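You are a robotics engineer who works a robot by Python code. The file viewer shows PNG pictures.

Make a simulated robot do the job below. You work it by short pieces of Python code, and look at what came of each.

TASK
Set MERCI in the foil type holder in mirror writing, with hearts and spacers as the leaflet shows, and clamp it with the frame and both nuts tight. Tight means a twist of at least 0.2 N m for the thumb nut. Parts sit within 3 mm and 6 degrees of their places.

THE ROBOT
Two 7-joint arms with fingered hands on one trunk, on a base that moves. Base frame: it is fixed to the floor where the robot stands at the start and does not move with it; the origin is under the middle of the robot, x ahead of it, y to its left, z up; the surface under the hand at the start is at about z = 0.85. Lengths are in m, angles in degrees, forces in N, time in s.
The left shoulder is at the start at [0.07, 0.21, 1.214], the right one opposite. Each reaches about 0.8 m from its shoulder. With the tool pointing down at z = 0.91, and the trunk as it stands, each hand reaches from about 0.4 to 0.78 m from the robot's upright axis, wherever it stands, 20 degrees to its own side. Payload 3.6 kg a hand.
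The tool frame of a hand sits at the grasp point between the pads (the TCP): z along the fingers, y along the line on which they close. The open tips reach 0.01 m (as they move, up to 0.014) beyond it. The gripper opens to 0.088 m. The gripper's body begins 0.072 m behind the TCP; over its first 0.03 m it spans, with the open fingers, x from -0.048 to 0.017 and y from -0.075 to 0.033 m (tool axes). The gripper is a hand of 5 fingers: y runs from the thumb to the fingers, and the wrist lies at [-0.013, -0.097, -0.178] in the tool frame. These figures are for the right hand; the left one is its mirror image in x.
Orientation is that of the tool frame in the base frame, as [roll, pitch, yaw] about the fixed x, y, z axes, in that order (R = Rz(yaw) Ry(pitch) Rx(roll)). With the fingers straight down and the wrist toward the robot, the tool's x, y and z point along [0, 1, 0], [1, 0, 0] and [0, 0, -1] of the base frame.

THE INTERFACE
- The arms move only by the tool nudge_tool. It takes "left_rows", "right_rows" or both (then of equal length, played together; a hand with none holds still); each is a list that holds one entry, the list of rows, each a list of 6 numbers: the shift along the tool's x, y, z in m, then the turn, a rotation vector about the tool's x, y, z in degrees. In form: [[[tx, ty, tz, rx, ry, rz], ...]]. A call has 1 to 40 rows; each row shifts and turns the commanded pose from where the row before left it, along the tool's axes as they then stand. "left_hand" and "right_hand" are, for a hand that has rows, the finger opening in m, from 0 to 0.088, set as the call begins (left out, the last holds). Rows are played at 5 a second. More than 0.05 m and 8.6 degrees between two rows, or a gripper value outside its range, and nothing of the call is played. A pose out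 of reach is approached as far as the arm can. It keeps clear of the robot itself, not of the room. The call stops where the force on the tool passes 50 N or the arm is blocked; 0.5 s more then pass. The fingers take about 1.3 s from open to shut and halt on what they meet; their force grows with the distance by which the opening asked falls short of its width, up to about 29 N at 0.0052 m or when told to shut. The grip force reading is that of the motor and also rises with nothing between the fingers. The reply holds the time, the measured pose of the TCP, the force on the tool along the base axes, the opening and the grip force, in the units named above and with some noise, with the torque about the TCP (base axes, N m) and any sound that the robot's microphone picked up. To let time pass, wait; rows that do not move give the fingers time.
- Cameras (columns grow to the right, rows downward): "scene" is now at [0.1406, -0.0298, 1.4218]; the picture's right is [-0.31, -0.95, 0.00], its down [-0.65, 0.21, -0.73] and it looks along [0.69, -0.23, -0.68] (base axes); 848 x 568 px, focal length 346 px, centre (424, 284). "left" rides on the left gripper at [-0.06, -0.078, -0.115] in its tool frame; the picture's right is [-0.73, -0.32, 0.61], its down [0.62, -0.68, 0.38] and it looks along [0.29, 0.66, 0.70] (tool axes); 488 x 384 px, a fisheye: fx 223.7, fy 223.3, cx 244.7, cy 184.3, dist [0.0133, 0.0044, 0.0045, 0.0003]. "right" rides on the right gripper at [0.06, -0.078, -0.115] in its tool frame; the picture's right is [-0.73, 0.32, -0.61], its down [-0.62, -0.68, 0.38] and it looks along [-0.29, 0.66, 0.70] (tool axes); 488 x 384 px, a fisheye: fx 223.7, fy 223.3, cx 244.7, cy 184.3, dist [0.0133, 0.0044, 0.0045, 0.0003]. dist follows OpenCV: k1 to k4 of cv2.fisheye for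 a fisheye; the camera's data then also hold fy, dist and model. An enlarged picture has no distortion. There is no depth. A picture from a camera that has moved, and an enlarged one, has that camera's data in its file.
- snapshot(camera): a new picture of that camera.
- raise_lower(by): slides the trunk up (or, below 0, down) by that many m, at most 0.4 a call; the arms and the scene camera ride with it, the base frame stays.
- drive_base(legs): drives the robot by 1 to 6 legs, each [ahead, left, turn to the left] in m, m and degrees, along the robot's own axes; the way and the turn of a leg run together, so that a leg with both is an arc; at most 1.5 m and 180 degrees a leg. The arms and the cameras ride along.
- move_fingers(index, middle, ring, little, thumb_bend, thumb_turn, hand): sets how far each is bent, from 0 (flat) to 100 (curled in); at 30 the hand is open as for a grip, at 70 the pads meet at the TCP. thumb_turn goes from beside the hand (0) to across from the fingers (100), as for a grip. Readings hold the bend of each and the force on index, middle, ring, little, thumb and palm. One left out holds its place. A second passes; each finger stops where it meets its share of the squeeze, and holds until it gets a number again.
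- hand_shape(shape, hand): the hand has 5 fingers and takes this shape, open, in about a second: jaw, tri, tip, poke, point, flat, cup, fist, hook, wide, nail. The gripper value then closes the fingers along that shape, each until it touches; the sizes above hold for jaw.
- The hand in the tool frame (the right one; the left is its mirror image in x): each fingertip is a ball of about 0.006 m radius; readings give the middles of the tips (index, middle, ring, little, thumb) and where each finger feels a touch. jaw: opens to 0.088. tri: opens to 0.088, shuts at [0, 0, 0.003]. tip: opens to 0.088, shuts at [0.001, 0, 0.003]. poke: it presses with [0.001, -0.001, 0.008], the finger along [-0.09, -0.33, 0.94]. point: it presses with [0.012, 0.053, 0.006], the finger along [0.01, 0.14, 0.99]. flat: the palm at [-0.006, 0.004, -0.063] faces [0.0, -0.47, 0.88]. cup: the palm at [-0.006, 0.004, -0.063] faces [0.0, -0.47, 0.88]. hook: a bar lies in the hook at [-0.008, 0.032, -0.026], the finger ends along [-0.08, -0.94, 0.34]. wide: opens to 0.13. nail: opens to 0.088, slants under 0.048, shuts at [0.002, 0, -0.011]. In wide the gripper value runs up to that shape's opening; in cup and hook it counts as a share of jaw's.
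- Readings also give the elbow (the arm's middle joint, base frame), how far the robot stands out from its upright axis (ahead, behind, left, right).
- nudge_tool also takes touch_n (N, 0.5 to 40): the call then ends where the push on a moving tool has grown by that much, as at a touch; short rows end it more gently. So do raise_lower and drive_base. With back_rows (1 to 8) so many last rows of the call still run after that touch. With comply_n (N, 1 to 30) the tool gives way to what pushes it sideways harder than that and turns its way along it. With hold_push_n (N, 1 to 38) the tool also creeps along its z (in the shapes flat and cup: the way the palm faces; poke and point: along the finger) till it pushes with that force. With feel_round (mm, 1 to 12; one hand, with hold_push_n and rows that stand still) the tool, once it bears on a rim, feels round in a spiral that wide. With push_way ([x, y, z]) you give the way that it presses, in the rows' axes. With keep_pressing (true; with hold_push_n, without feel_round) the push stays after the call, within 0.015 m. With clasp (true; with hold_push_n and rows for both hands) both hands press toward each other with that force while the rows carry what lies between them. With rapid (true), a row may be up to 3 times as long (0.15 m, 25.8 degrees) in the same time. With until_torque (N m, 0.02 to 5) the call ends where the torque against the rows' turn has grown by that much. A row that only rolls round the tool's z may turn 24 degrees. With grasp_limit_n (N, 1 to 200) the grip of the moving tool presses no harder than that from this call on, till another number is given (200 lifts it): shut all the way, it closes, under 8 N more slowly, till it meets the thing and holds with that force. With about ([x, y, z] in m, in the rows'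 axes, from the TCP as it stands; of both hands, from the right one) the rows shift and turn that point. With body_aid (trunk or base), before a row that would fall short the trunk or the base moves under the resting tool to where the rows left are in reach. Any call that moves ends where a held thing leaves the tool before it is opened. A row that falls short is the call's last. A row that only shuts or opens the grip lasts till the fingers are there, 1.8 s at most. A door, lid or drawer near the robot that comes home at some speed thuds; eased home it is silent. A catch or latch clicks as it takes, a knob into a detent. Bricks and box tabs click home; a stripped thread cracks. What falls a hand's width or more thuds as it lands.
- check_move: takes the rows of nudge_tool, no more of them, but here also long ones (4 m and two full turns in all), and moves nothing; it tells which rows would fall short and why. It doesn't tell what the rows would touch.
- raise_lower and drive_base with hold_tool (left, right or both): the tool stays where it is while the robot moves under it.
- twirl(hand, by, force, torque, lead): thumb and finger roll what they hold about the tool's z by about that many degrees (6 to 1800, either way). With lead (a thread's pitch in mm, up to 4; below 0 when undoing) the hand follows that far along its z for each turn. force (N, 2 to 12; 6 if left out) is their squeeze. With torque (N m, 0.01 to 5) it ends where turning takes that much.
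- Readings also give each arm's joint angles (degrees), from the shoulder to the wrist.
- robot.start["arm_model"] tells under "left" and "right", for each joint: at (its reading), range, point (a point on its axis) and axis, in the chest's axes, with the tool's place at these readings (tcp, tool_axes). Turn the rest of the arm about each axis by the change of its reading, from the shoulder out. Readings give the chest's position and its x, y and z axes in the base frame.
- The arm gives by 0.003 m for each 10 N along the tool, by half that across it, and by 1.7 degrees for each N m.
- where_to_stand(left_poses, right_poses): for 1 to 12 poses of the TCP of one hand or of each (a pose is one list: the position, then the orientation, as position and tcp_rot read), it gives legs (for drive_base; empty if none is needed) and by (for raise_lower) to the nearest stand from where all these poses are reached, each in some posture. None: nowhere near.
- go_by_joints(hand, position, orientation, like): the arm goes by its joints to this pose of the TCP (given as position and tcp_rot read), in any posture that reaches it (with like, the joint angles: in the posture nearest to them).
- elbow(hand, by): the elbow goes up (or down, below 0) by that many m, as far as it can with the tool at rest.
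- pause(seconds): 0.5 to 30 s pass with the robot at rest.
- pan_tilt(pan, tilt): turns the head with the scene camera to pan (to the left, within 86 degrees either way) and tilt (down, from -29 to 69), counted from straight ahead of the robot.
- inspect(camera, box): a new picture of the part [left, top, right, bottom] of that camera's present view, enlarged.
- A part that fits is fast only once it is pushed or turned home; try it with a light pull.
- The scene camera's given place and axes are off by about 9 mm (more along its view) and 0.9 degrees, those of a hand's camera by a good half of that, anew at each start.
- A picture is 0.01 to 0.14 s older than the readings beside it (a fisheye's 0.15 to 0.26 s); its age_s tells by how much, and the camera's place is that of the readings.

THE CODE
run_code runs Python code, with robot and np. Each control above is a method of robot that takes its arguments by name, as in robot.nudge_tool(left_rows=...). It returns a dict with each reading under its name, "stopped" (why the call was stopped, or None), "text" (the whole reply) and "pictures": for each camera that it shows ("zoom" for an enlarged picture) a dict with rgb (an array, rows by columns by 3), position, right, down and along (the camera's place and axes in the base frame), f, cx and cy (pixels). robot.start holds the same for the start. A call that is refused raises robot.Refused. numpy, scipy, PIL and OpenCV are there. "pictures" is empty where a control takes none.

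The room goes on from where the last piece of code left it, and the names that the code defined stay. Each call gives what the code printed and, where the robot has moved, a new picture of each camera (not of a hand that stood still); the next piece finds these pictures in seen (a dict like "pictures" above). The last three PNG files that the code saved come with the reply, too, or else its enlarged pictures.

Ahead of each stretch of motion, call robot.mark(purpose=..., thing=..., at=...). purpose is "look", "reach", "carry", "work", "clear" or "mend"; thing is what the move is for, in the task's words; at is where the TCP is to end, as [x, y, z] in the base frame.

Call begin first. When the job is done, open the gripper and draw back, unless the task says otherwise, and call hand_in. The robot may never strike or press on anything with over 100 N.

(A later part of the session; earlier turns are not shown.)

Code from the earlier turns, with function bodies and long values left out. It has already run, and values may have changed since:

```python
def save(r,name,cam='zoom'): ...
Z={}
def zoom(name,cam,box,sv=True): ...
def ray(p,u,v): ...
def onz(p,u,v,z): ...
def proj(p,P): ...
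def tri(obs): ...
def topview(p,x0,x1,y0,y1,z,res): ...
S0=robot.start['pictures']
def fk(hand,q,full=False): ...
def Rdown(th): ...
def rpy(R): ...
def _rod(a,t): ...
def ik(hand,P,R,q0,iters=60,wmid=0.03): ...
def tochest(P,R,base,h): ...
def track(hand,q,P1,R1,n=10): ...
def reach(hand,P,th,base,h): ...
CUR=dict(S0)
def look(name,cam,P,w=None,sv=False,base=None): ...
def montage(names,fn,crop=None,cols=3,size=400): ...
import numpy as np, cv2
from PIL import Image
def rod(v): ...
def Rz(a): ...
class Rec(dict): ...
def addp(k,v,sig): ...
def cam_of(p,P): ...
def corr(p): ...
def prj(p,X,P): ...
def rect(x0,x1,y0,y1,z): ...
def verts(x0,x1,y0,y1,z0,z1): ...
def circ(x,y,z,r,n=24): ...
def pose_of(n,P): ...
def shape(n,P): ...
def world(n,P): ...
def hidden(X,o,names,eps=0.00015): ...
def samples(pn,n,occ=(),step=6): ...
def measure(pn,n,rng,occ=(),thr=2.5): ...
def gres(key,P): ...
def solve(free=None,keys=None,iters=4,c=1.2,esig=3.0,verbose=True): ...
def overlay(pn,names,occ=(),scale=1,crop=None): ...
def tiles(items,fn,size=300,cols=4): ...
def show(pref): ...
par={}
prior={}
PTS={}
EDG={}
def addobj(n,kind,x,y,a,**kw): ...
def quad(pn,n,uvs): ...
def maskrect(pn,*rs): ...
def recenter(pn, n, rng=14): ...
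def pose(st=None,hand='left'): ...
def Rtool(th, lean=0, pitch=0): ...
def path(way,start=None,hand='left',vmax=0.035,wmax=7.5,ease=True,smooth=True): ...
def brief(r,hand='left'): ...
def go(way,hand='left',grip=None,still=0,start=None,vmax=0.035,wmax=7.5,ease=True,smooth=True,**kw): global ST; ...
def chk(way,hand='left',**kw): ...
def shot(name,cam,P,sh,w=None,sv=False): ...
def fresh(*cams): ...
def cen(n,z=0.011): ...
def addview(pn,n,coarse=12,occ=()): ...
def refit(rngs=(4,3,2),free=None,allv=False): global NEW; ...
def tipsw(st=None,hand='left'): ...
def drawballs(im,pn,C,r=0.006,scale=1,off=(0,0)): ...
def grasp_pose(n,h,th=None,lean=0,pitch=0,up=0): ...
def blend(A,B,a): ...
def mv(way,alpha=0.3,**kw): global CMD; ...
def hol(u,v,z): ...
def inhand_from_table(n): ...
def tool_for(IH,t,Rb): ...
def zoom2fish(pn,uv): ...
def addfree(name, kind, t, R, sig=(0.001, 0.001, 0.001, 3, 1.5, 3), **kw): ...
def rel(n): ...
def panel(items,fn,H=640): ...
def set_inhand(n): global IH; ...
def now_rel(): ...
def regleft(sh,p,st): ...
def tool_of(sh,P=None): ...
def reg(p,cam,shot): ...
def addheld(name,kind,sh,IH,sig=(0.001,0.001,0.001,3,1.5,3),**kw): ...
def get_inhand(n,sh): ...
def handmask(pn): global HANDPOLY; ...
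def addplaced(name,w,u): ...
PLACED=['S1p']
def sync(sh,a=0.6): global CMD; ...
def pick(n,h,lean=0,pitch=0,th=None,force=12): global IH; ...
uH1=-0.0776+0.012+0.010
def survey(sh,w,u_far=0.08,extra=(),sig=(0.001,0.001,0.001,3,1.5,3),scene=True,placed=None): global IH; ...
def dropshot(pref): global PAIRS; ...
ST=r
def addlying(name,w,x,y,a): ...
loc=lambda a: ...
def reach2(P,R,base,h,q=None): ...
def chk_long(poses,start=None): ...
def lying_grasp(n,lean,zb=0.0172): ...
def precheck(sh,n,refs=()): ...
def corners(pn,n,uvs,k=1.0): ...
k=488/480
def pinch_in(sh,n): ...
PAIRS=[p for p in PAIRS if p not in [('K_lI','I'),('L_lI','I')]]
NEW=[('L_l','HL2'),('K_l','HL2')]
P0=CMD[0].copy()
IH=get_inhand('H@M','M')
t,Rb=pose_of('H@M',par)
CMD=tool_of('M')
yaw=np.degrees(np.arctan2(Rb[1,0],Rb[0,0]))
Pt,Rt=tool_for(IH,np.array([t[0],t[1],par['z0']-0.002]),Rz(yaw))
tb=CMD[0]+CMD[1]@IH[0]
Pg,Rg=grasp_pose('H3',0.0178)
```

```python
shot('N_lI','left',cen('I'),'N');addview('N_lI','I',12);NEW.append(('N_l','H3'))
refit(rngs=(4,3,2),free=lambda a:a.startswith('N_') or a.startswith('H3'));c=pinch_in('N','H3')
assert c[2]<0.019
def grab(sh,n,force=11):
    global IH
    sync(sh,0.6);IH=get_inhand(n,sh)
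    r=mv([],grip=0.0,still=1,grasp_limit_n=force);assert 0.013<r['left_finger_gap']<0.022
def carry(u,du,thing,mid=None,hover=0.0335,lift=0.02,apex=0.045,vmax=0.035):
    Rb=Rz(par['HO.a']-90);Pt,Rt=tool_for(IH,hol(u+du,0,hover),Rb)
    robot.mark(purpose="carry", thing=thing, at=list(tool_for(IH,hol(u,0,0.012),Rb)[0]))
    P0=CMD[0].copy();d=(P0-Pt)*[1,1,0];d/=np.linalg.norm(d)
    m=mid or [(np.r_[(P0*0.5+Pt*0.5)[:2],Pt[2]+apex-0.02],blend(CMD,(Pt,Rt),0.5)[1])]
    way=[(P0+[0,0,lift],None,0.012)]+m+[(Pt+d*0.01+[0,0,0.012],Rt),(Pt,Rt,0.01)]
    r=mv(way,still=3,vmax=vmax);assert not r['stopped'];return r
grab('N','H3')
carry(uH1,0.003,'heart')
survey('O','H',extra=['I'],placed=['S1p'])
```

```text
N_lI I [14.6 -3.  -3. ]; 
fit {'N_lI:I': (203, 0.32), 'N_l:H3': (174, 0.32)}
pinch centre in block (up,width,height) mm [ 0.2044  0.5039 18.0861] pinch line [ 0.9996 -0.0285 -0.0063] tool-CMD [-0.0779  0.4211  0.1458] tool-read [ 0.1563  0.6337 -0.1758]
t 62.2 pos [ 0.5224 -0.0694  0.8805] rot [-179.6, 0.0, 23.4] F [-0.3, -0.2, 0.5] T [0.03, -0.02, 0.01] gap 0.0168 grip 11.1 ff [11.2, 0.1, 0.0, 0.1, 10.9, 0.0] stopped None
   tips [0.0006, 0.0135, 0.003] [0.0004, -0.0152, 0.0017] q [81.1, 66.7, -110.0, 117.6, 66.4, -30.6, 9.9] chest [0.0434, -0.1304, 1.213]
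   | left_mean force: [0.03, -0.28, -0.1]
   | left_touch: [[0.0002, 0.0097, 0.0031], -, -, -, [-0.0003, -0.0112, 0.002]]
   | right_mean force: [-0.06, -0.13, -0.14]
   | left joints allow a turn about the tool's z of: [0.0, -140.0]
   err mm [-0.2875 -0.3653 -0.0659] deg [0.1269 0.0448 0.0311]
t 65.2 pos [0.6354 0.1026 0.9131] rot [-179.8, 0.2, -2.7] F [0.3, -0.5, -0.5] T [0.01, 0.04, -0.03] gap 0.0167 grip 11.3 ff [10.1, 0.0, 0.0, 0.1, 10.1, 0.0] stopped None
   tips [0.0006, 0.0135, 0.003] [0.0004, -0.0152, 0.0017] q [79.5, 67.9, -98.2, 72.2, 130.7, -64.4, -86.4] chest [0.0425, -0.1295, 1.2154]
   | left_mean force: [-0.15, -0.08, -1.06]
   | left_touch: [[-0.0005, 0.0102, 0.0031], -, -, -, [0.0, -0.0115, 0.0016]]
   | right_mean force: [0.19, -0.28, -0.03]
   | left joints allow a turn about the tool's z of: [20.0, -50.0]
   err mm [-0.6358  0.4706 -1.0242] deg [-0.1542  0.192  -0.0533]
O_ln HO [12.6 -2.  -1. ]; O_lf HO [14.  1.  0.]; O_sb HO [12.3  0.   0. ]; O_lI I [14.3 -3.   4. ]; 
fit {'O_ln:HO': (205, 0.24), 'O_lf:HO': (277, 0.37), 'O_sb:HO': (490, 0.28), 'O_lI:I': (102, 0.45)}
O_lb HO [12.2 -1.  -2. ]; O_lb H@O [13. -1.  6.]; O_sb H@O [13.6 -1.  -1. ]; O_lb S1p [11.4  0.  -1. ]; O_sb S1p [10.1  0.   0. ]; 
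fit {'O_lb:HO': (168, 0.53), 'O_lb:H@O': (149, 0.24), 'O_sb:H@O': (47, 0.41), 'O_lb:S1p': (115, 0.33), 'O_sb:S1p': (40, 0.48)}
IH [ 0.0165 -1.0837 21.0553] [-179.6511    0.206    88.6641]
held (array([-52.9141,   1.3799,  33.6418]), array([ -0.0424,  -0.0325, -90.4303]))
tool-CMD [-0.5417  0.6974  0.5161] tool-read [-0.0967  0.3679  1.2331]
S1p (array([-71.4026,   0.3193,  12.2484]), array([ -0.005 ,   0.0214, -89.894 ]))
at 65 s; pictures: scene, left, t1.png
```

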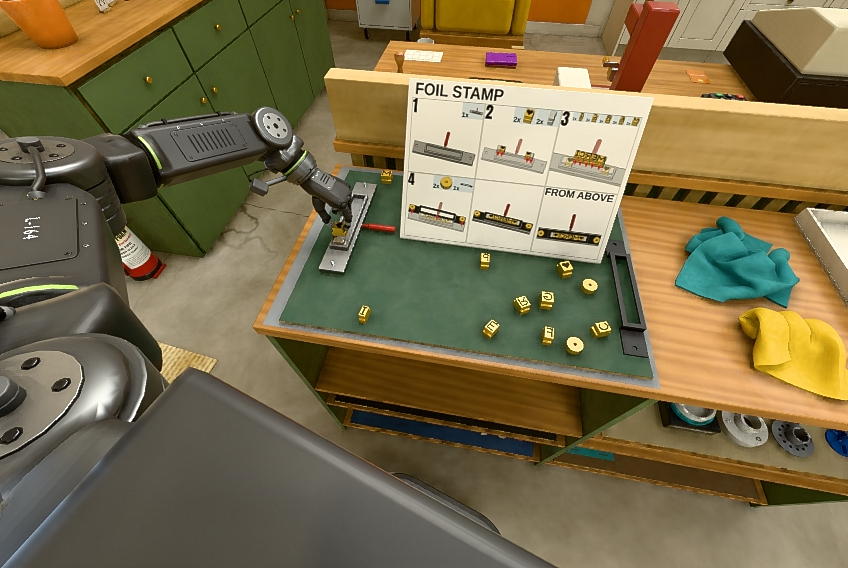

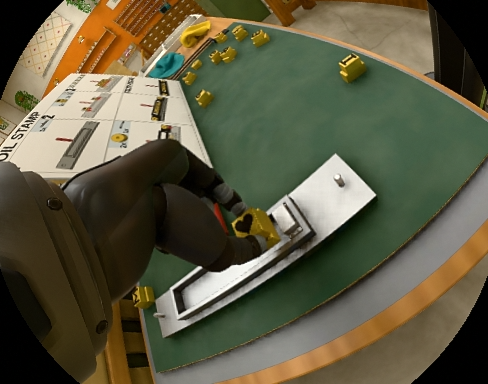

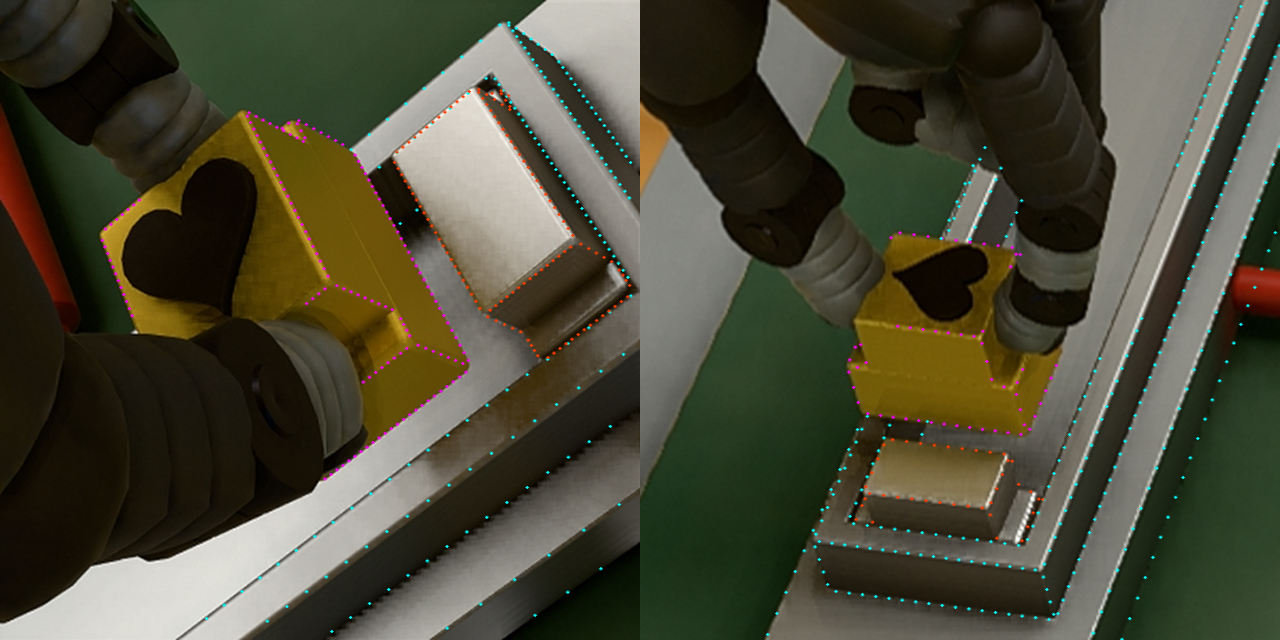

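```python
def insert(sh,u,du,push=0.0009,zs=0.0148,v=0.0):
    global CMD
    CMD=tool_of(sh);Rb=Rz(par['HO.a']-90)
    A=tool_for(IH,hol(u+du,v,0.0275),Rb);B=tool_for(IH,hol(u+du,v,zs+0.0012),Rb);C=tool_for(IH,hol(u-np.sign(du)*push,v,zs),Rb)
    r=mv([(A[0],A[1],0.003),(B[0],B[1],0.004),(C[0],C[1],0.0012)],still=2,touch_n=3,alpha=0.0,smooth=False);now_rel();return r
r=insert('O',uH1,0.0025)
```

```text
t 67.7 pos [0.6327 0.1021 0.8961] rot [-179.7, 0.3, -2.2] F [1.6, -1.0, 1.2] T [-0.02, 0.01, 0.01] gap 0.0167 grip 11.0 ff [11.8, 0.1, 0.0, 0.1, 10.0, 0.0] stopped None
   tips [0.0006, 0.0135, 0.003] [0.0004, -0.0152, 0.0017] q [76.7, 67.3, -97.9, 71.7, 131.3, -62.1, -87.7] chest [0.0425, -0.1297, 1.2154]
   | left_mean force: [0.35, -0.13, 0.23]
   | left_touch: [[-0.0003, 0.0102, 0.0044], -, -, -, [0.0007, -0.0111, 0.0019]]
   | right_mean force: [-0.37, -0.22, 0.41]
   | left joints allow a turn about the tool's z of: [30.0, -40.0]
   err mm [0.9818 0.4365 0.6081] deg [ 0.1    -0.0576  0.144 ]
   block in holder [-55.5085   0.4907  15.4101] tilt [-0.0557 -0.1011] yaw -89.86
at 68 s; pictures: scene, left
```

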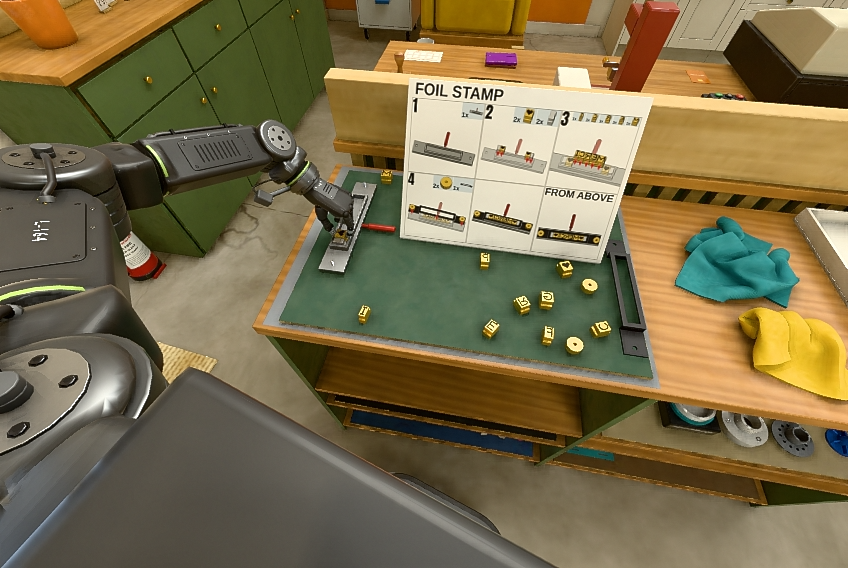

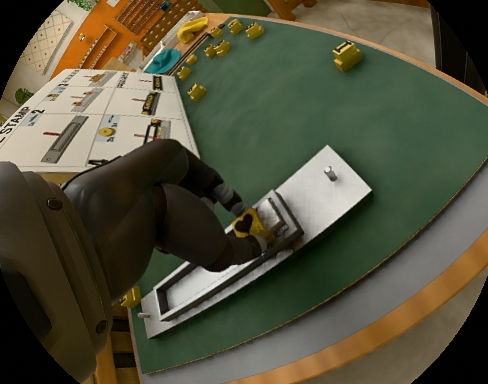

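```python
def release(thing,open_to=0.031,down=0.0018):
    r=mv([(CMD[0]+[0,0,-down],None,0.001)],touch_n=2.0,alpha=0)
    robot.mark(purpose="clear", thing=thing, at=list(CMD[0]+[0,0,0.025]))
    r=mv([],grip=open_to,still=1)
release('heart')
def ctri(obs): 
    X,e=tri([(corr(Z[n]),u+.5,v+.5) for n,u,v in obs]);return X,np.round(np.array(e)*1000,1)
print('BR',ctri([('lf',741,433),('c2',221,392),('rc',130,329)]))
print('TR',ctri([('lf',706,14),('c2',365,60),('rc',372,104)]))
print('TL',ctri([('lf',82,89),('la',61,210),('rh1',374,199)]))
print('BL',ctri([('lf',178,549),('la',237,452),('rh1',282,359)]))
print('foot',onz(corr(Z['c1']),208,207,par['z0']+0.002),onz(corr(Z['s5']),216,209,par['z0']+0.002))
print('rail lower front left',ctri([('a_hf',152,70),('b_hf',42,48),('c_hf',289,22)]))
print('board',ctri([('b1',31,251),('rh1',302,139)]),ctri([('b1',36,228),('rh1',302,139)]))
print('table far left',ctri([('a_hf',176,143),('b_hf',110,124),('c_hf',299,97)]))
fresh('scene');z=zoom('brd','scene',[300,50,450,190],sv=True);reg(z,'scene','O')
show(['S2','M.'])
```

```text
t 68.2 pos [0.6324 0.102  0.896 ] rot [-179.7, 0.3, -2.2] F [2.0, 0.0, 1.7] T [-0.03, -0.01, 0.04] gap 0.0166 grip 10.9 ff [12.7, 0.0, 0.1, 0.0, 10.5, 0.0] stopped None
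   tips [0.0006, 0.0135, 0.003] [0.0004, -0.0152, 0.0017] q [76.7, 67.4, -97.9, 71.8, 131.2, -62.0, -87.6] chest [0.0426, -0.1297, 1.2155]
   | left_touch: [[-0.0011, 0.0106, 0.0036], -, -, -, [0.0002, -0.0117, 0.0024]]
   | left joints allow a turn about the tool's z of: [30.0, -40.0]
   err mm [0.6818 0.3365 2.3081] deg [ 0.1    -0.0576  0.144 ]
t 70.0 pos [0.6327 0.1022 0.8933] rot [-179.7, 0.3, -2.2] F [0.7, -0.2, 0.3] T [0.0, -0.02, 0.0] gap 0.0326 grip 0.1 ff [0.0, 0.0, 0.2, 0.0, 0.1, 0.0] stopped None
   tips [-0.0006, 0.0216, 0.0031] [-0.0006, -0.0212, 0.0025] q [76.5, 67.2, -97.9, 71.6, 131.2, -62.0, -87.7] chest [0.0423, -0.1296, 1.2154]
   | left_mean force: [0.7, 0.18, 1.66]
   | right_mean force: [0.0, -0.08, -0.19]
   | left joints allow a turn about the tool's z of: [30.0, -40.0]
   err mm [ 0.9818  0.5365 -0.3919] deg [ 0.1    -0.0576  0.144 ]
BR (array([ 0.6615, -0.4344,  0.8595]), array([1.5, 1.2, 0.5]))
TR (array([ 0.8062, -0.4353,  1.1242]), array([0.9, 0.7, 0.4]))
TL (array([ 0.8172, -0.0169,  1.123 ]), array([0.6, 1.1, 0.7]))
BL (array([ 0.667 , -0.0144,  0.8634]), array([1.5, 0.9, 0.7]))
foot [ 0.8511 -0.4363  0.8616] [ 0.8592 -0.0175  0.8616]
rail lower front left (array([0.9236, 0.2063, 0.8816]), array([0.6, 0.7, 1. ]))
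board (array([0.9363, 0.1976, 1.0566]), array([0.3, 0.3])) (array([0.9258, 0.1844, 1.0716]), array([9.9, 9.9]))
table far left (array([0.9172, 0.2078, 0.8478]), array([0.3, 0.6, 0.3]))
M.x=855.93(0.58)  M.y=55.76(0.52)  M.a=2.40(0.54)  S2.x=830.12(1.15)  S2.y=-474.94(0.84)  S2.a=-23.82(1.23)
at 70 s; pictures: scene, left, brd.png
```

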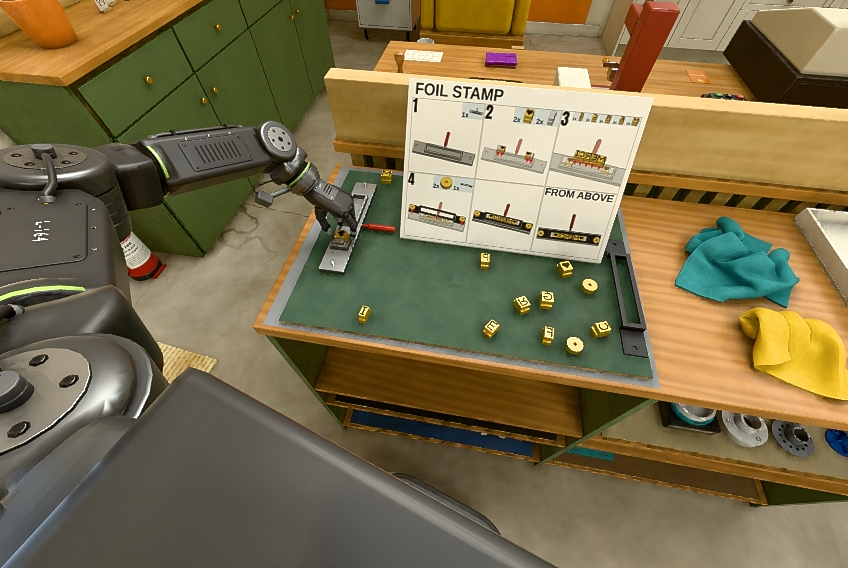

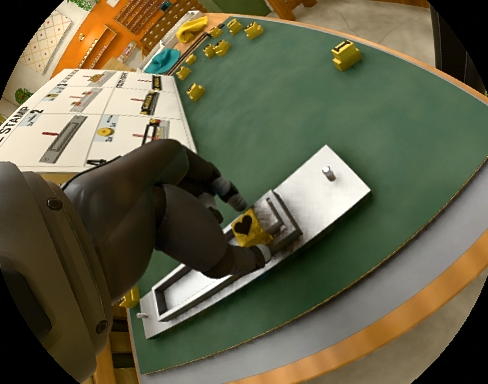

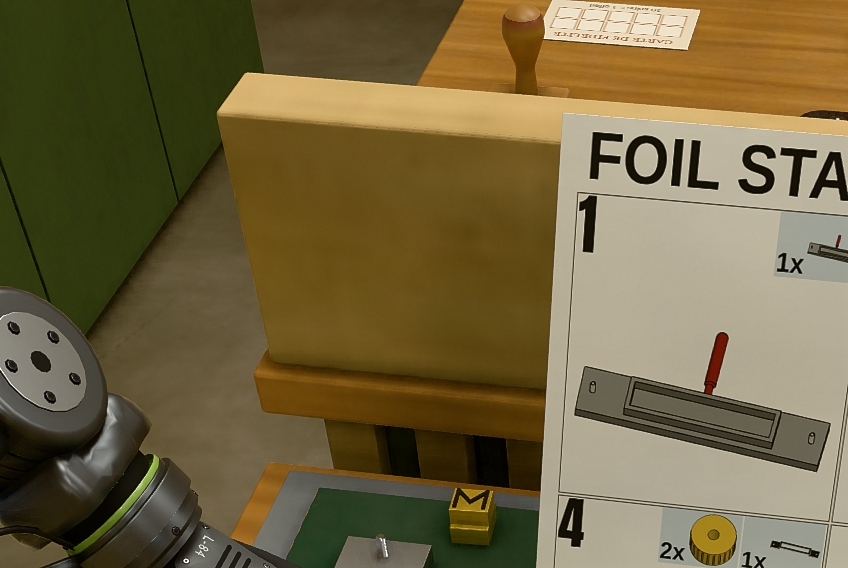

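```python
SPH=np.array([[0,.022,.003,.007],[0,.032,-.004,.009],[0,.040,-.024,.010],[-.002,.032,-.045,.011],[-.003,.022,-.062,.014],[0,-.022,.003,.008],[0,-.032,-.006,.009],[0,-.04,-.03,.013],[0,-.04,-.06,.02],
 [.012,.015,-.04,.012],[.026,.012,-.043,.012],[.038,.008,-.048,.011],[.015,.02,-.064,.014],[.035,.012,-.068,.013],[.003,-.008,-.078,.024],[.025,-.008,-.078,.024],[.004,-.036,-.1,.026],[.024,-.036,-.1,.026],
 [.013,-.064,-.134,.036],[.013,-.097,-.178,.047],[-.06,-.078,-.115,.025],[-.052,-.1,-.14,.013],[-.03,-.09,-.145,.013]])
LBL,LBR,LTL=np.array([0.667,-0.0144,0.861]),np.array([0.659,-0.4355,0.861]),np.array([0.8165,-0.0165,1.124])
def d_leaf(X):
    a=LBR-LBL;b=LTL-LBL;X=np.atleast_2d(X)-LBL
    s=np.clip(X@a/(a@a),0,1);t=np.clip(X@b/(b@b),0,1);return np.linalg.norm(X-s[:,None]*a-t[:,None]*b,axis=1)-0.003
def d_board(X):
    X=np.atleast_2d(X);dx=(0.920+0.0175*X[:,1])-X[:,0];return np.hypot(np.maximum(dx,0),np.maximum(X[:,2]-1.06,0))+np.minimum(dx,0)*(X[:,2]<1.06)
def clear(P,R,q=None,base=None,h=0):
    X=P+SPH[:,:3]@R.T;r=SPH[:,3]
    if q is not None:
        pts=fk('left',q,True)[2];Rb=Rz(base[2]);W=pts@Rb.T+[base[0],base[1],1.214+h]
        s=np.linspace(0,1,7)[:,None];X=np.vstack([X,W[3]*(1-s)+W[5]*s,W[1]*(1-s)+W[3]*s]);r=np.r_[r,np.linspace(0.06,0.042,7),np.full(7,0.065)]
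    a=d_leaf(X)-r;b=d_board(X)-r;m=(X[:,2]-r-0.86)[[2,3,4]+list(range(7,len(X)))]
    return round(a.min()*1000),int(a.argmin()),round(b.min()*1000),round(m.min()*1000)
for lean in (20,25,30,35,40):
    P,R=grasp_pose('S2',0.0172,lean=lean);print(lean,clear(P,R))
    for base in [(0.085,-0.33,-35),(0.085,-0.40,-30),(0.095,-0.45,-17),(0.095,-0.52,-17)]:
        out=[]
        for h in (0,-0.08):
            q,e=reach2(P,R,base,h,[100,60,-100,80,60,-60,50]);out.append((e,int(q[3]),int(q[5]),clear(P,R,q,base,h)[:2]))
        print('    ',base,out)
```

```text
20 (7, 18, 38, 32)
     (0.085, -0.33, -35) [(0, 52, -54, (7, 18)), (0, 61, -62, (7, 18))]
     (0.085, -0.4, -30) [(0, 60, -52, (7, 18)), (0, 67, -60, (7, 18))]
     (0.095, -0.45, -17) [(0, 51, -48, (7, 18)), (0, 60, -56, (7, 18))]
     (0.095, -0.52, -17) [(0, 62, -47, (7, 18)), (0, 70, -54, (7, 18))]
25 (17, 18, 39, 31)
     (0.085, -0.33, -35) [(0, 50, -57, (17, 18)), (0, 59, -64, (17, 18))]
     (0.085, -0.4, -30) [(0, 59, -55, (17, 18)), (0, 67, -63, (17, 18))]
     (0.095, -0.45, -17) [(0, 50, -51, (17, 18)), (0, 59, -59, (17, 18))]
     (0.095, -0.52, -17) [(0, 62, -50, (17, 18)), (0, 70, -57, (17, 18))]
30 (26, 18, 40, 30)
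     (0.085, -0.33, -35) [(0, 47, -59, (26, 18)), (0, 58, -67, (26, 18))]
     (0.085, -0.4, -30) [(0, 57, -58, (26, 18)), (0, 66, -66, (26, 18))]
     (0.095, -0.45, -17) [(0, 49, -54, (26, 18)), (0, 59, -61, (26, 18))]
     (0.095, -0.52, -17) [(0, 62, -53, (26, 18)), (0, 70, -60, (26, 18))]
35 (36, 18, 40, 29)
     (0.085, -0.33, -35) [(0, 44, -62, (36, 18)), (0, 56, -69, (36, 18))]
     (0.085, -0.4, -30) [(0, 55, -61, (36, 18)), (0, 65, -68, (36, 18))]
     (0.095, -0.45, -17) [(0, 47, -57, (36, 18)), (0, 58, -64, (36, 18))]
     (0.095, -0.52, -17) [(0, 61, -56, (36, 18)), (0, 70, -63, (36, 18))]
40 (45, 18, 41, 27)
     (0.085, -0.33, -35) [(0, 40, -64, (45, 18)), (0, 53, -72, (42, 28))]
     (0.085, -0.4, -30) [(0, 53, -64, (45, 18)), (0, 63, -71, (42, 28))]
     (0.095, -0.45, -17) [(0, 44, -59, (45, 18)), (0, 56, -66, (45, 18))]
     (0.095, -0.52, -17) [(0, 60, -59, (45, 18)), (0, 69, -66, (45, 18))]
at 70 s; pictures: none, as the robot has not moved
```

```python
pl=corr(Z['lb'])
for z in (0.15,0.25,0.35):
    print(z,[tuple(onz(pl,u,v,z)[:2].round(3)) for u,v in [(440,222),(385,209),(340,221),(300,237),(276,254),(284,270),(290,287),(300,305),(350,375)]].__repr__().replace('np.float64',''))
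print('table near-left',onz(corr(dict(S0['scene'],cam='scene',shot='A_scene')),214,472,0.848),'front at right',onz(corr(Z['a_fn']),847,465,0.848))
P,R=grasp_pose('S2',0.0172,lean=30)
r=robot.where_to_stand(left_poses=[list(P)+list(rpy(R))]);print(r['text'][:300])
p=CUR['left'];
Image.fromarray(Z['bl_S1']['rgb'][200:,200:]).save('t1.png')
```

```text
0.15 [((0.167), (-0.211)), ((0.223), (-0.148)), ((0.232), (-0.034)), ((0.23), (0.092)), ((0.212), (0.191)), ((0.173), (0.203)), ((0.135), (0.221)), ((0.096), (0.23)), ((-0.035), (0.236))]
0.25 [((0.189), (-0.183)), ((0.24), (-0.126)), ((0.248), (-0.022)), ((0.246), (0.093)), ((0.23), (0.183)), ((0.194), (0.194)), ((0.16), (0.211)), ((0.124), (0.219)), ((0.005), (0.224))]
0.35 [((0.21), (-0.156)), ((0.257), (-0.104)), ((0.264), (-0.01)), ((0.262), (0.094)), ((0.248), (0.175)), ((0.216), (0.185)), ((0.185), (0.2)), ((0.152), (0.208)), ((0.045), (0.212))]
table near-left [0.4203 0.2178 0.848 ] front at right [ 0.4036 -0.5658  0.848 ]
legs: [[0.15, -0.225, 0.0], [0.0, 0.0, -30.0]]
by: 0.0
at 70 s; pictures: scene, t1.png
```

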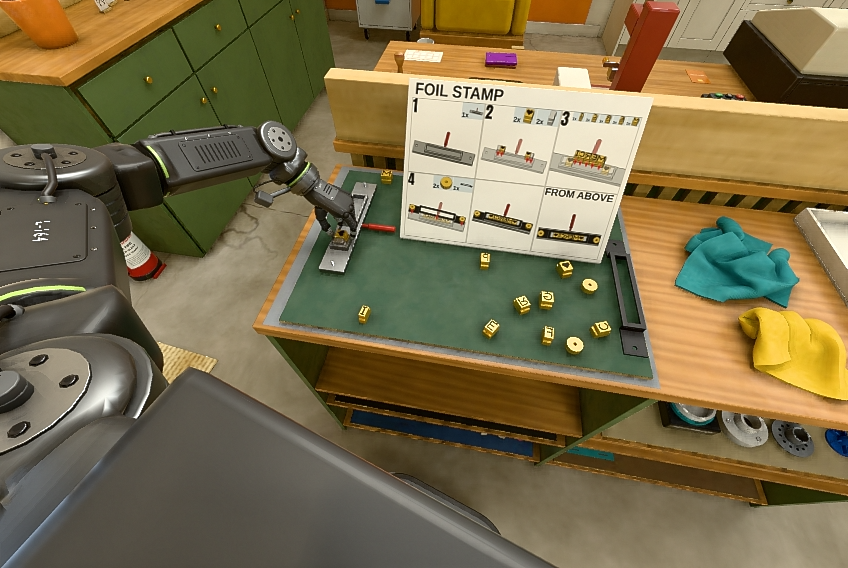

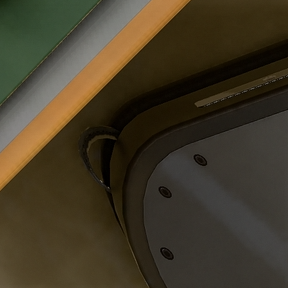

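```python
def basepose(): return tuple(ST['robot x, y, heading'])
def leg_to(b1,b0=None):
    b0=b0 or basepose();dh=b1[2]-b0[2];d=Rz(-(b0[2]+dh/2))[:2,:2]@(np.array(b1[:2])-b0[:2]);return [float(v) for v in d/np.sinc(dh/360)]+[float(dh)]
def ride(P,R,b0,b1):
    D=Rz(b1[2]-b0[2]);return D@(P-[b0[0],b0[1],0])+[b1[0],b1[1],0],D@R
def drive_clear(P,R,b0,b1):
    lg=leg_to(b1,b0);out=[]
    for s in np.linspace(0,1,9):
        d=Rz(b0[2]+lg[2]*s/2)[:2,:2]@np.array(lg[:2])*s*np.sinc(lg[2]*s/360);b=(b0[0]+d[0],b0[1]+d[1],b0[2]+lg[2]*s)
        out.append(clear(*ride(P,R,b0,b))[0])
    return out
def path_clear(way,base=None,q=None,start=None,**kw):
    rows,PP,RR=path(way,start=start or CMD,**kw);base=base or basepose();q=np.array(q if q is not None else ST['left_joint angles']);h=ST['chest position'][2]-1.214;out=[]
    for P,R in zip(PP,RR):
        q,e=ik('left',*tochest(P,R,base,h),q);c=clear(P,R,q,base,h);out.append((c[0],c[2],c[3],round(e*1000)))
    out=np.array(out);print('rows',len(rows),'min leaflet/board/mat',out[:,:3].min(0),'ik err',out[:,3].max(),'q end',q.round());return rows
def drive(b1):
    global ST,CMD
    b0=basepose();r=robot.drive_base(legs=[leg_to(b1)]);ST=r;CUR.update(r['pictures']);brief(r);print('base',basepose());CMD=pose();return r
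BS=(0.09,-0.36,-32)
Pd,Rd=ride(np.array([0.60,-0.53,0.955]),Rtool(-24,30),BS,basepose());print(Pd,drive_clear(Pd,Rd,basepose(),BS))
P0=CMD[0].copy()
way=[(P0+[0,0,0.022],None,0.012),(P0+[-0.02,-0.05,0.05],blend(CMD,(Pd,Rd),0.25)[1]),(Pd,Rd)]
rows=path_clear(way);print(robot.check_move(left_rows=[rows])['text'][:200])
robot.mark(purpose="reach", thing="second spacer", at=list(grasp_pose('S2',0.0172,lean=30)[0]))
r=mv(way);assert not r['stopped']
fresh('scene');shot('P_s','scene',hol(-0.05,0,0.02),'P');shot('P_s2','scene',hol(0.06,0,0.02),'P')
r=drive(BS);assert not r['stopped']
addplaced('H1p','H',-0.0555);PLACED.append('H1p')
addview('P_s','HO',6,occ=PLACED);addview('P_s2','HO',6,occ=PLACED);addview('P_s','H1p',3,occ=['HO','S1p']);addview('P_s','S1p',2,occ=['HO','H1p'])
refit(free=lambda a:a.startswith('P_') or a.startswith('H1p'));print(rel('H1p'),rel('S1p'));show(['P_s'])
panel([('P_s',['HO']+PLACED,[324,184,524,384])],'t1.png',H=480)
```

```text
[ 0.5783 -0.163   0.955 ] [83, 76, 70, 65, 62, 59, 60, 83, 118]
rows 15 min leaflet/board/mat [ 73 227  55] ik err 0 q end [ 110.   11. -134.  103.   66.  -79.   95.]
every row is in reach
left fingertips at the last pose, as now bent (base frame): [[0.601, -0.165, 0.951], [0.574, -0.176, 0.992], [0.572, -0.168, 1.005], [0.572, -0.162, 1.014], [0.557, -0.159, 0.952
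t 74.1 pos [ 0.5795 -0.1642  0.9524] rot [-179.9, -30.2, 81.0] F [0.1, 0.4, 0.1] T [-0.04, 0.03, 0.02] gap 0.0321 grip 0.0 ff [0.0, 0.0, 0.0, 0.0, 0.0, 0.0] stopped None
   tips [-0.0006, 0.0216, 0.0031] [-0.0006, -0.0212, 0.0025] q [108.6, 12.0, -131.9, 102.7, 64.0, -81.1, 94.0] chest [0.044, -0.1306, 1.2161]
   | left joints allow a turn about the tool's z of: [130.0, -20.0]
   err mm [ 1.1786 -1.1903 -2.6   ] deg [0.2111 0.0542 0.0502]
t 76.3 pos [ 0.6011 -0.5311  0.9524] rot [-179.9, -30.2, 66.1] F [0.3, 0.4, -0.7] T [0.04, -0.01, 0.02] gap 0.0321 grip 0.2 ff [0.0, 0.1, 0.0, 0.0, 0.0, 0.0] stopped None
   tips [-0.0006, 0.0216, 0.0031] [-0.0006, -0.0212, 0.0025] q [108.6, 12.1, -131.9, 102.8, 64.0, -81.1, 94.0] chest [0.092, -0.3625, 1.2149]
base (0.089, -0.3575, -32.0)
P_s HO [13.5  0.  -1. ]; P_s2 HO [13.8  0.   0. ]; P_s H1p [11.6 -3.  -2. ]; P_s S1p [11.1 -1.   0. ]; 
fit {'P_s:HO': (633, 0.3), 'P_s2:HO': (468, 0.22), 'P_s:H1p': (47, 0.32), 'P_s:S1p': (39, 0.26)}
(array([-55.3313,   0.3749,  12.2203]), array([  0.0047,   0.0204, -89.9405])) (array([-71.4026,   0.3193,  12.2484]), array([ -0.005 ,   0.0214, -89.894 ]))
P_scene.t0=0.13(0.59)  P_scene.r0=0.00(0.04)  P_scene.t1=0.13(0.55)  P_scene.r1=0.00(0.05)  P_scene.t2=0.01(0.59)  P_scene.r2=-0.02(0.05)
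at 76 s; pictures: scene, right, left, t1.png
```

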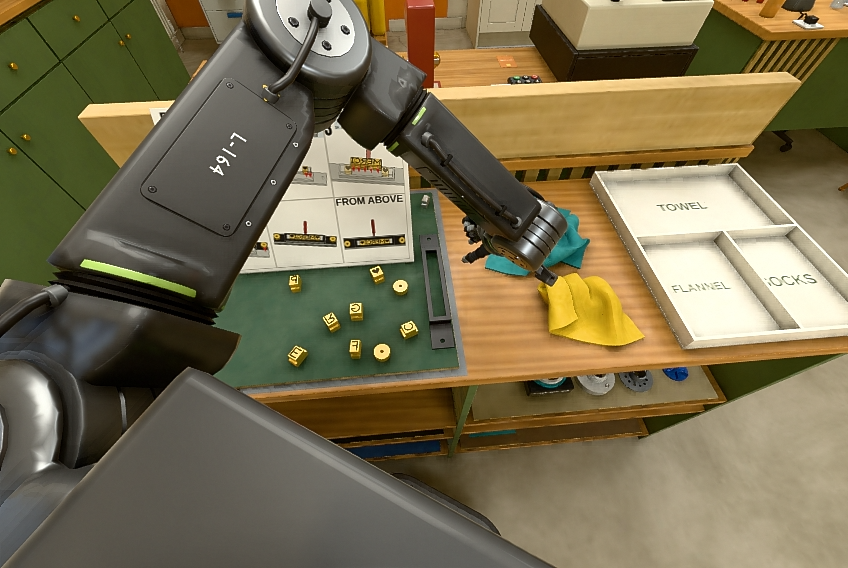

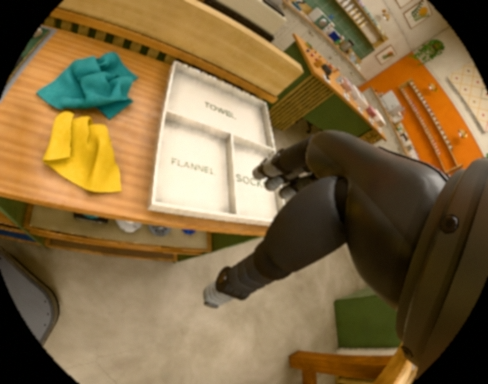

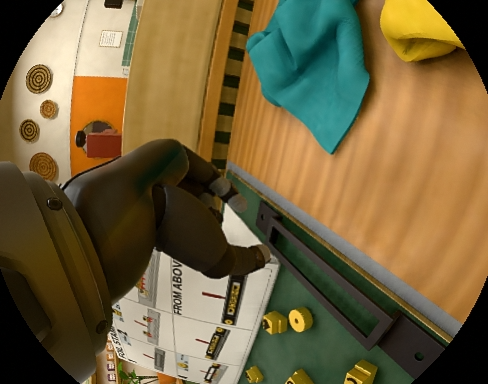

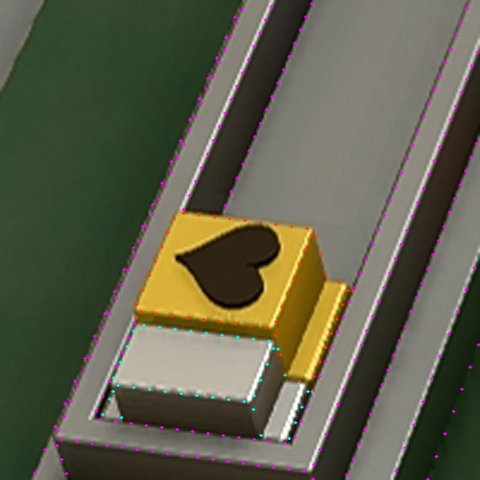

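```python
fresh('scene','left')
shot('Q_S2','scene',cen('S2'),'Q');addview('Q_S2','S2',8)
for n in ['H2','C','R','E','N1','N2']: shot('Q_'+n,'scene',cen(n),'Q');addview('Q_'+n,n,8)
shot('Q_ff','scene',[0.68,-0.466,0.865],'Q');addview('Q_ff','FR',8);shot('Q_fn','scene',[0.5,-0.466,0.865],'Q');addview('Q_fn','FR',8)
refit();show(['S2','z0','Q_s'])
panel([('Q_S2',['S2'],[324,184,524,384]),('Q_ff',['FR'],None)],'t1.png',H=400)
Pg,Rg=grasp_pose('S2',0.0168,lean=30)
Ph=Pg+[0,-0.008,0.022]
way=[(np.array([0.72,-0.535,0.945]),Rg),(Pg+[-0.02,-0.035,0.045],Rg),(Ph,Rg,0.015)]
rows=path_clear(way);print(robot.check_move(left_rows=[rows])['text'][:100])
```

```text
Q_S2 S2 [13.1  3.   1. ]; Q_H2 H2 [14.9  2.   1. ]; Q_C C [14.7  2.   3. ]; Q_R R [15.  3.  2.]; Q_E E [14.4  4.   2. ]; Q_N1 N1 [15.  3.  2.]; Q_N2 N2 [15.  3.  1.]; Q_ff FR [13.1  3.   2. ]; Q_fn FR [14.1  3.   2. ]; 
fit {'Q_S2:S2': (54, 0.22), 'Q_H2:H2': (84, 0.25), 'Q_C:C': (95, 0.26), 'Q_R:R': (87, 0.17), 'Q_E:E': (102, 0.25), 'Q_N1:N1': (49, 0.1), 'Q_N2:N2': (69, 0.23), 'Q_ff:FR': (348, 0.46), 'Q_fn:FR': (363, 0.38)}
z0=859.47(0.37)  S2.x=829.23(0.88)  S2.y=-475.87(0.70)  S2.a=-24.07(0.92)  Q_scene.t0=-0.24(0.59)  Q_scene.r0=0.02(0.05)  Q_scene.t1=0.01(0.56)  Q_scene.r1=-0.03(0.05)  Q_scene.t2=-0.24(0.47)  Q_scene.r2=-0.00(0.04)
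rows 10 min leaflet/board/mat [34 40 52] ik err 0 q end [  92.   17. -136.   53.   66.  -52.   58.]
every row is in reach
left fingertips at the last pose, as now bent (base frame): [[0.85, -0.491, 0.
at 76 s; pictures: scene, t1.png
```

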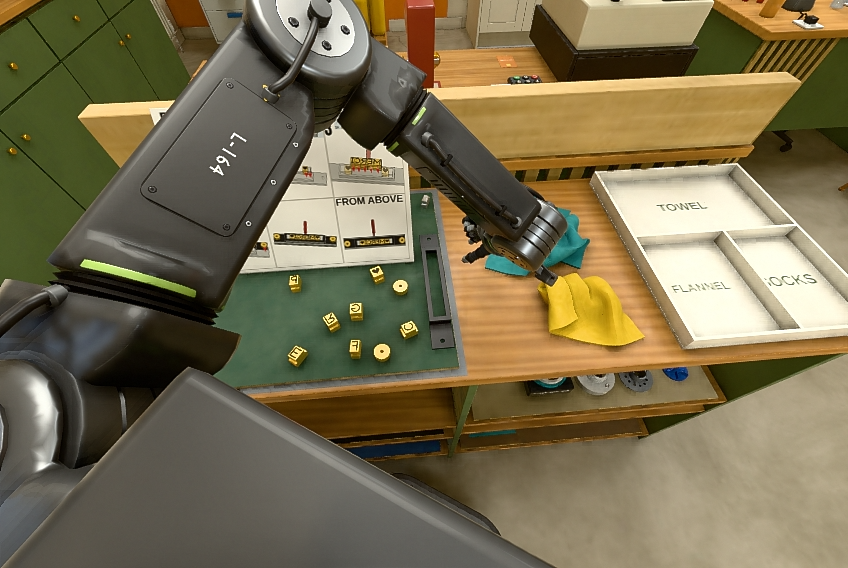

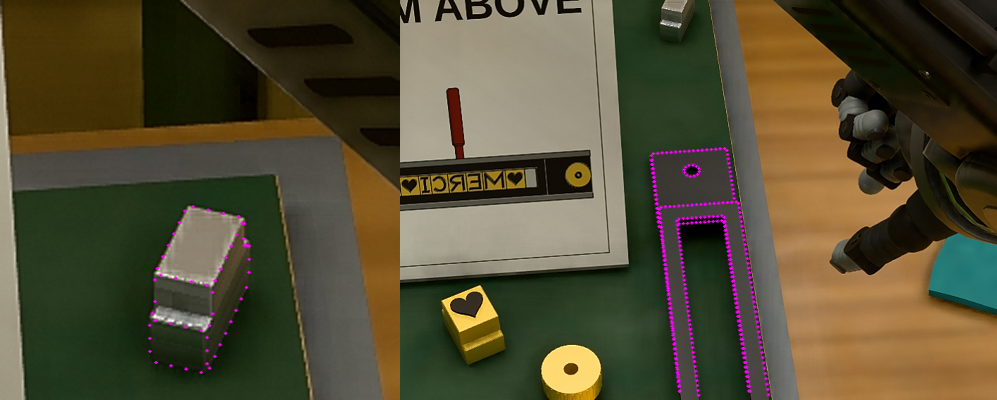

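```python
r=mv(way,still=3,vmax=0.03);assert not r['stopped']
def hovercheck(sh,n,refs=(),scene=False):
    fresh('left','scene');pn=sh+'_l';shot(pn,'left',cen(n),sh);handmask(pn);addview(pn,n,16)
    for m in refs: shot(sh+'_l'+m,'left',cen(m),sh);handmask(sh+'_l'+m);addview(sh+'_l'+m,m,12)
    refit(rngs=(5,3,2),free=lambda a:a.startswith(sh+'_') or a.startswith(n+'.'))
    show([n+'.']);c=pinch_in(sh,n);panel([(pn,[n],None)],'t1.png',H=400);return c
hovercheck('R1','S2');
```

```text
t 79.2 pos [ 0.8287 -0.483   0.901 ] rot [179.7, -30.0, 66.0] F [0.0, -0.2, -0.6] T [0.0, -0.03, 0.03] gap 0.0321 grip 0.0 ff [0.1, 0.0, 0.0, 0.0, 0.0, 0.0] stopped None
   tips [-0.0006, 0.0216, 0.0031] [-0.0006, -0.0212, 0.0025] q [88.9, 21.1, -124.1, 55.4, 56.0, -57.2, 56.2] chest [0.0921, -0.3602, 1.2139]
   | left_mean force: [-0.14, -0.13, -0.14]
   | right_mean force: [-0.03, 0.16, -0.03]
   | left joints allow a turn about the tool's z of: [50.0, -40.0]
   err mm [-0.3009  2.3549  0.2207] deg [-0.1058 -0.2373 -0.075 ]
R1_l S2 [13.1  9.   1. ]; 
fit {'R1_l:S2': (179, 0.31)}
S2.x=828.97(0.25)  S2.y=-475.86(0.15)  S2.a=-24.19(0.53)
pinch centre in block (up,width,height) mm [ 3.4267 -5.0725 39.9769] pinch line [1.     0.0005 0.0039] tool-CMD [0.867  1.2728 1.111 ] tool-read [ 1.0777 -0.3757  0.9566]
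at 79 s; pictures: scene, left, t1.png
```

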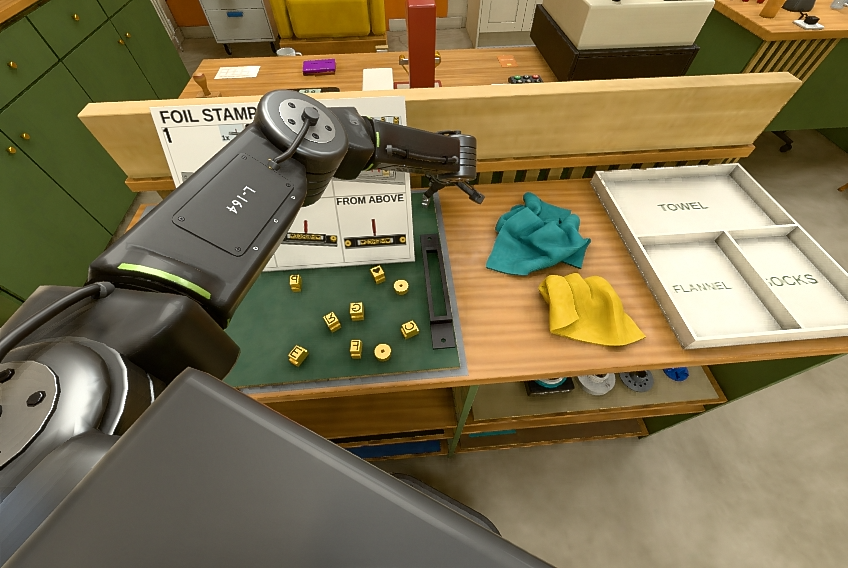

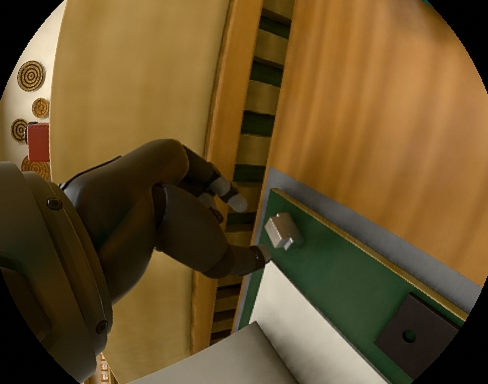

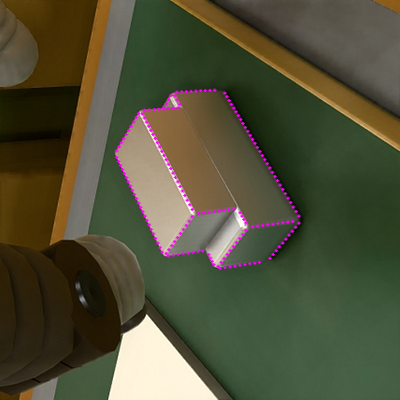

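```python
def descend(sh_prev,sh,n,h,lean=0,th=None,refs=()):
    sync(sh_prev,0.9)
    Pg,Rg=grasp_pose(n,h,th=th,lean=lean)
    r=mv([(Pg+[0,0,0.011],Rg,0.005),(Pg,Rg,0.005)],touch_n=4,still=3,alpha=0.1);assert not r['stopped']
    return hovercheck(sh,n,refs)
c=descend('R1','R2','S2',0.0165,lean=30)
```

```text
t 81.2 pos [ 0.8281 -0.4786  0.8777] rot [179.7, -30.0, 66.0] F [0.0, 0.3, 0.7] T [0.0, -0.04, 0.02] gap 0.0321 grip 0.1 ff [0.1, 0.1, 0.1, 0.0, 0.1, 0.0] stopped None
   tips [-0.0006, 0.0216, 0.0031] [-0.0006, -0.0212, 0.0025] q [86.1, 20.9, -124.1, 53.9, 54.1, -55.6, 57.7] chest [0.0921, -0.3602, 1.2139]
   | left_mean force: [0.21, 0.29, 0.25]
   | right_mean force: [0.13, 0.2, -0.19]
   | left joints allow a turn about the tool's z of: [50.0, -40.0]
   err mm [-0.6397 -1.2536 -0.7793] deg [-0.1061 -0.2372  0.0417]
R2_l S2 [11.1  5.  -9. ]; 
fit {'R2_l:S2': (180, 0.66)}
S2.x=828.96(0.09)  S2.y=-475.89(0.07)  S2.a=-24.41(0.42)
pinch centre in block (up,width,height) mm [-0.0528  0.2194 15.995 ] pinch line [1.     0.005  0.0024] tool-CMD [ 0.0952  0.3175 -0.4274] tool-read [0.6709 1.4457 0.274 ]
at 81 s; pictures: scene, left, t1.png
```

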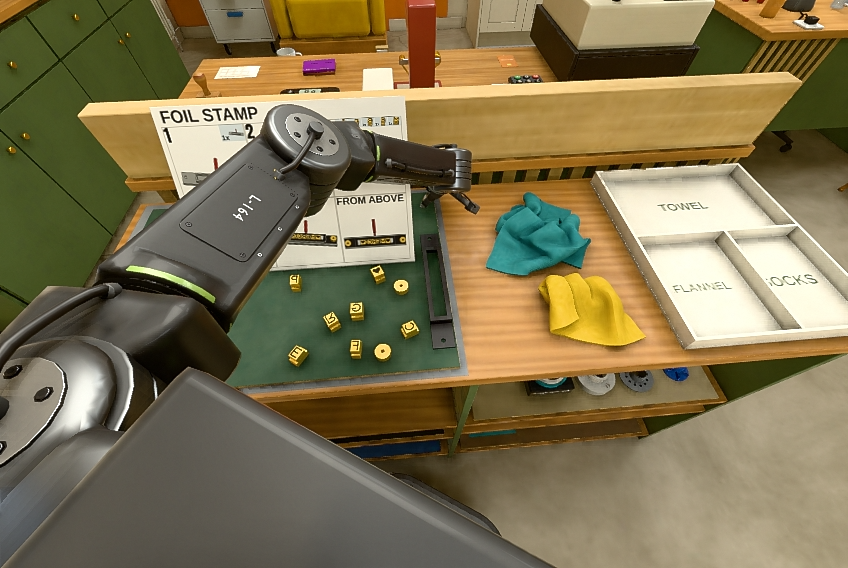

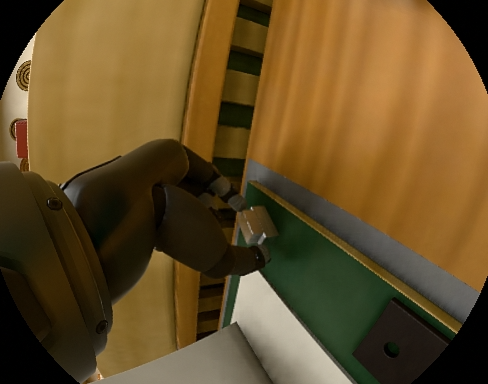

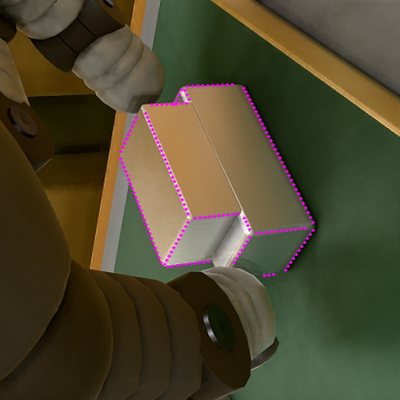

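```python
grab('R2','S2',force=11)
U=dict(S1=-71.6,H1=-55.6,M=-33.5,E=-12.9,R=5.1,C=23.6,I=38.7,H2=55.6,S2=71.6)
def tasks():
    T={}
    for n,th,lean in [('H2',None,0),('C',None,0),('R',None,0),('E',par['E.a']-360,0),('I',None,0),('M',None,-11)]:
        T[n]=grasp_pose(n,0.018,th=th,lean=lean);T[n+'p']=(hol(U[n]/1000,0,0.058),Rtool(-91,lean))
    T['S2p']=(hol(0.07,0,0.055),Rtool(-91,30));T['FR']=(np.array([0.595,-0.466,0.875]),Rtool(-91));T['FRp']=(hol(0,0,0.06),Rtool(-91))
    T['stf']=(hol(0.1215,0,0.04),Rtool(-50));T['stn']=(hol(-0.1215,0,0.03),Rtool(-50));T['N1']=(cen('N1'),Rtool(-50));T['N2']=(cen('N2'),Rtool(-50))
    return T
TT=tasks();print('M clear',clear(*TT['M']),'H2',clear(*TT['H2']),'FR',clear(*TT['FR']))
Q0=[85,60,-105,100,100,-45,-40]
for base in [(0.11,-0.14,-17),(0.11,-0.11,-20),(0.11,-0.16,-12),(0.11,-0.14,-22)]:
    for h in (0,0.05):
        print(base,h,{k:e for k,(P,R) in TT.items() for e in [reach2(P,R,base,h,Q0 if k!='E' else reach2(P,Rtool(-130),base,h,Q0)[0])[1]] if e>0})
```

```text
t 82.7 pos [ 0.8281 -0.4779  0.8795] rot [-179.7, -29.9, 65.7] F [0.6, 0.0, 2.0] T [-0.02, -0.03, 0.03] gap 0.0166 grip 11.2 ff [10.2, 0.0, 0.1, 0.1, 8.2, 0.0] stopped None
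   tips [0.0003, 0.0127, 0.0036] [0.0007, -0.0161, 0.0014] q [86.1, 20.8, -123.9, 53.4, 54.8, -55.6, 56.8] chest [0.0918, -0.3601, 1.2139]
   | left_mean force: [0.31, -0.18, 1.3]
   | left_touch: [[-0.0009, 0.0111, 0.0037], -, -, -, [-0.0002, -0.0108, 0.003]]
   | right_mean force: [-0.09, -0.04, -0.27]
   | left joints allow a turn about the tool's z of: [50.0, -40.0]
   err mm [-0.6328 -0.6187  1.3551] deg [ 0.0249  0.377  -0.0042]
M clear (13, 20, 15, 34) H2 (4, 1, 241, 34) FR (52, 11, 257, 29)
(0.11, -0.14, -17) 0 {'I': 43}
(0.11, -0.14, -17) 0.05 {'I': 5}
(0.11, -0.11, -20) 0 {'I': 48}
(0.11, -0.11, -20) 0.05 {'I': 9, 'FR': 1}
(0.11, -0.16, -12) 0 {'I': 32}
(0.11, -0.16, -12) 0.05 {}
(0.11, -0.14, -22) 0 {'I': 52}
(0.11, -0.14, -22) 0.05 {'I': 12}
at 83 s; pictures: scene, left
```

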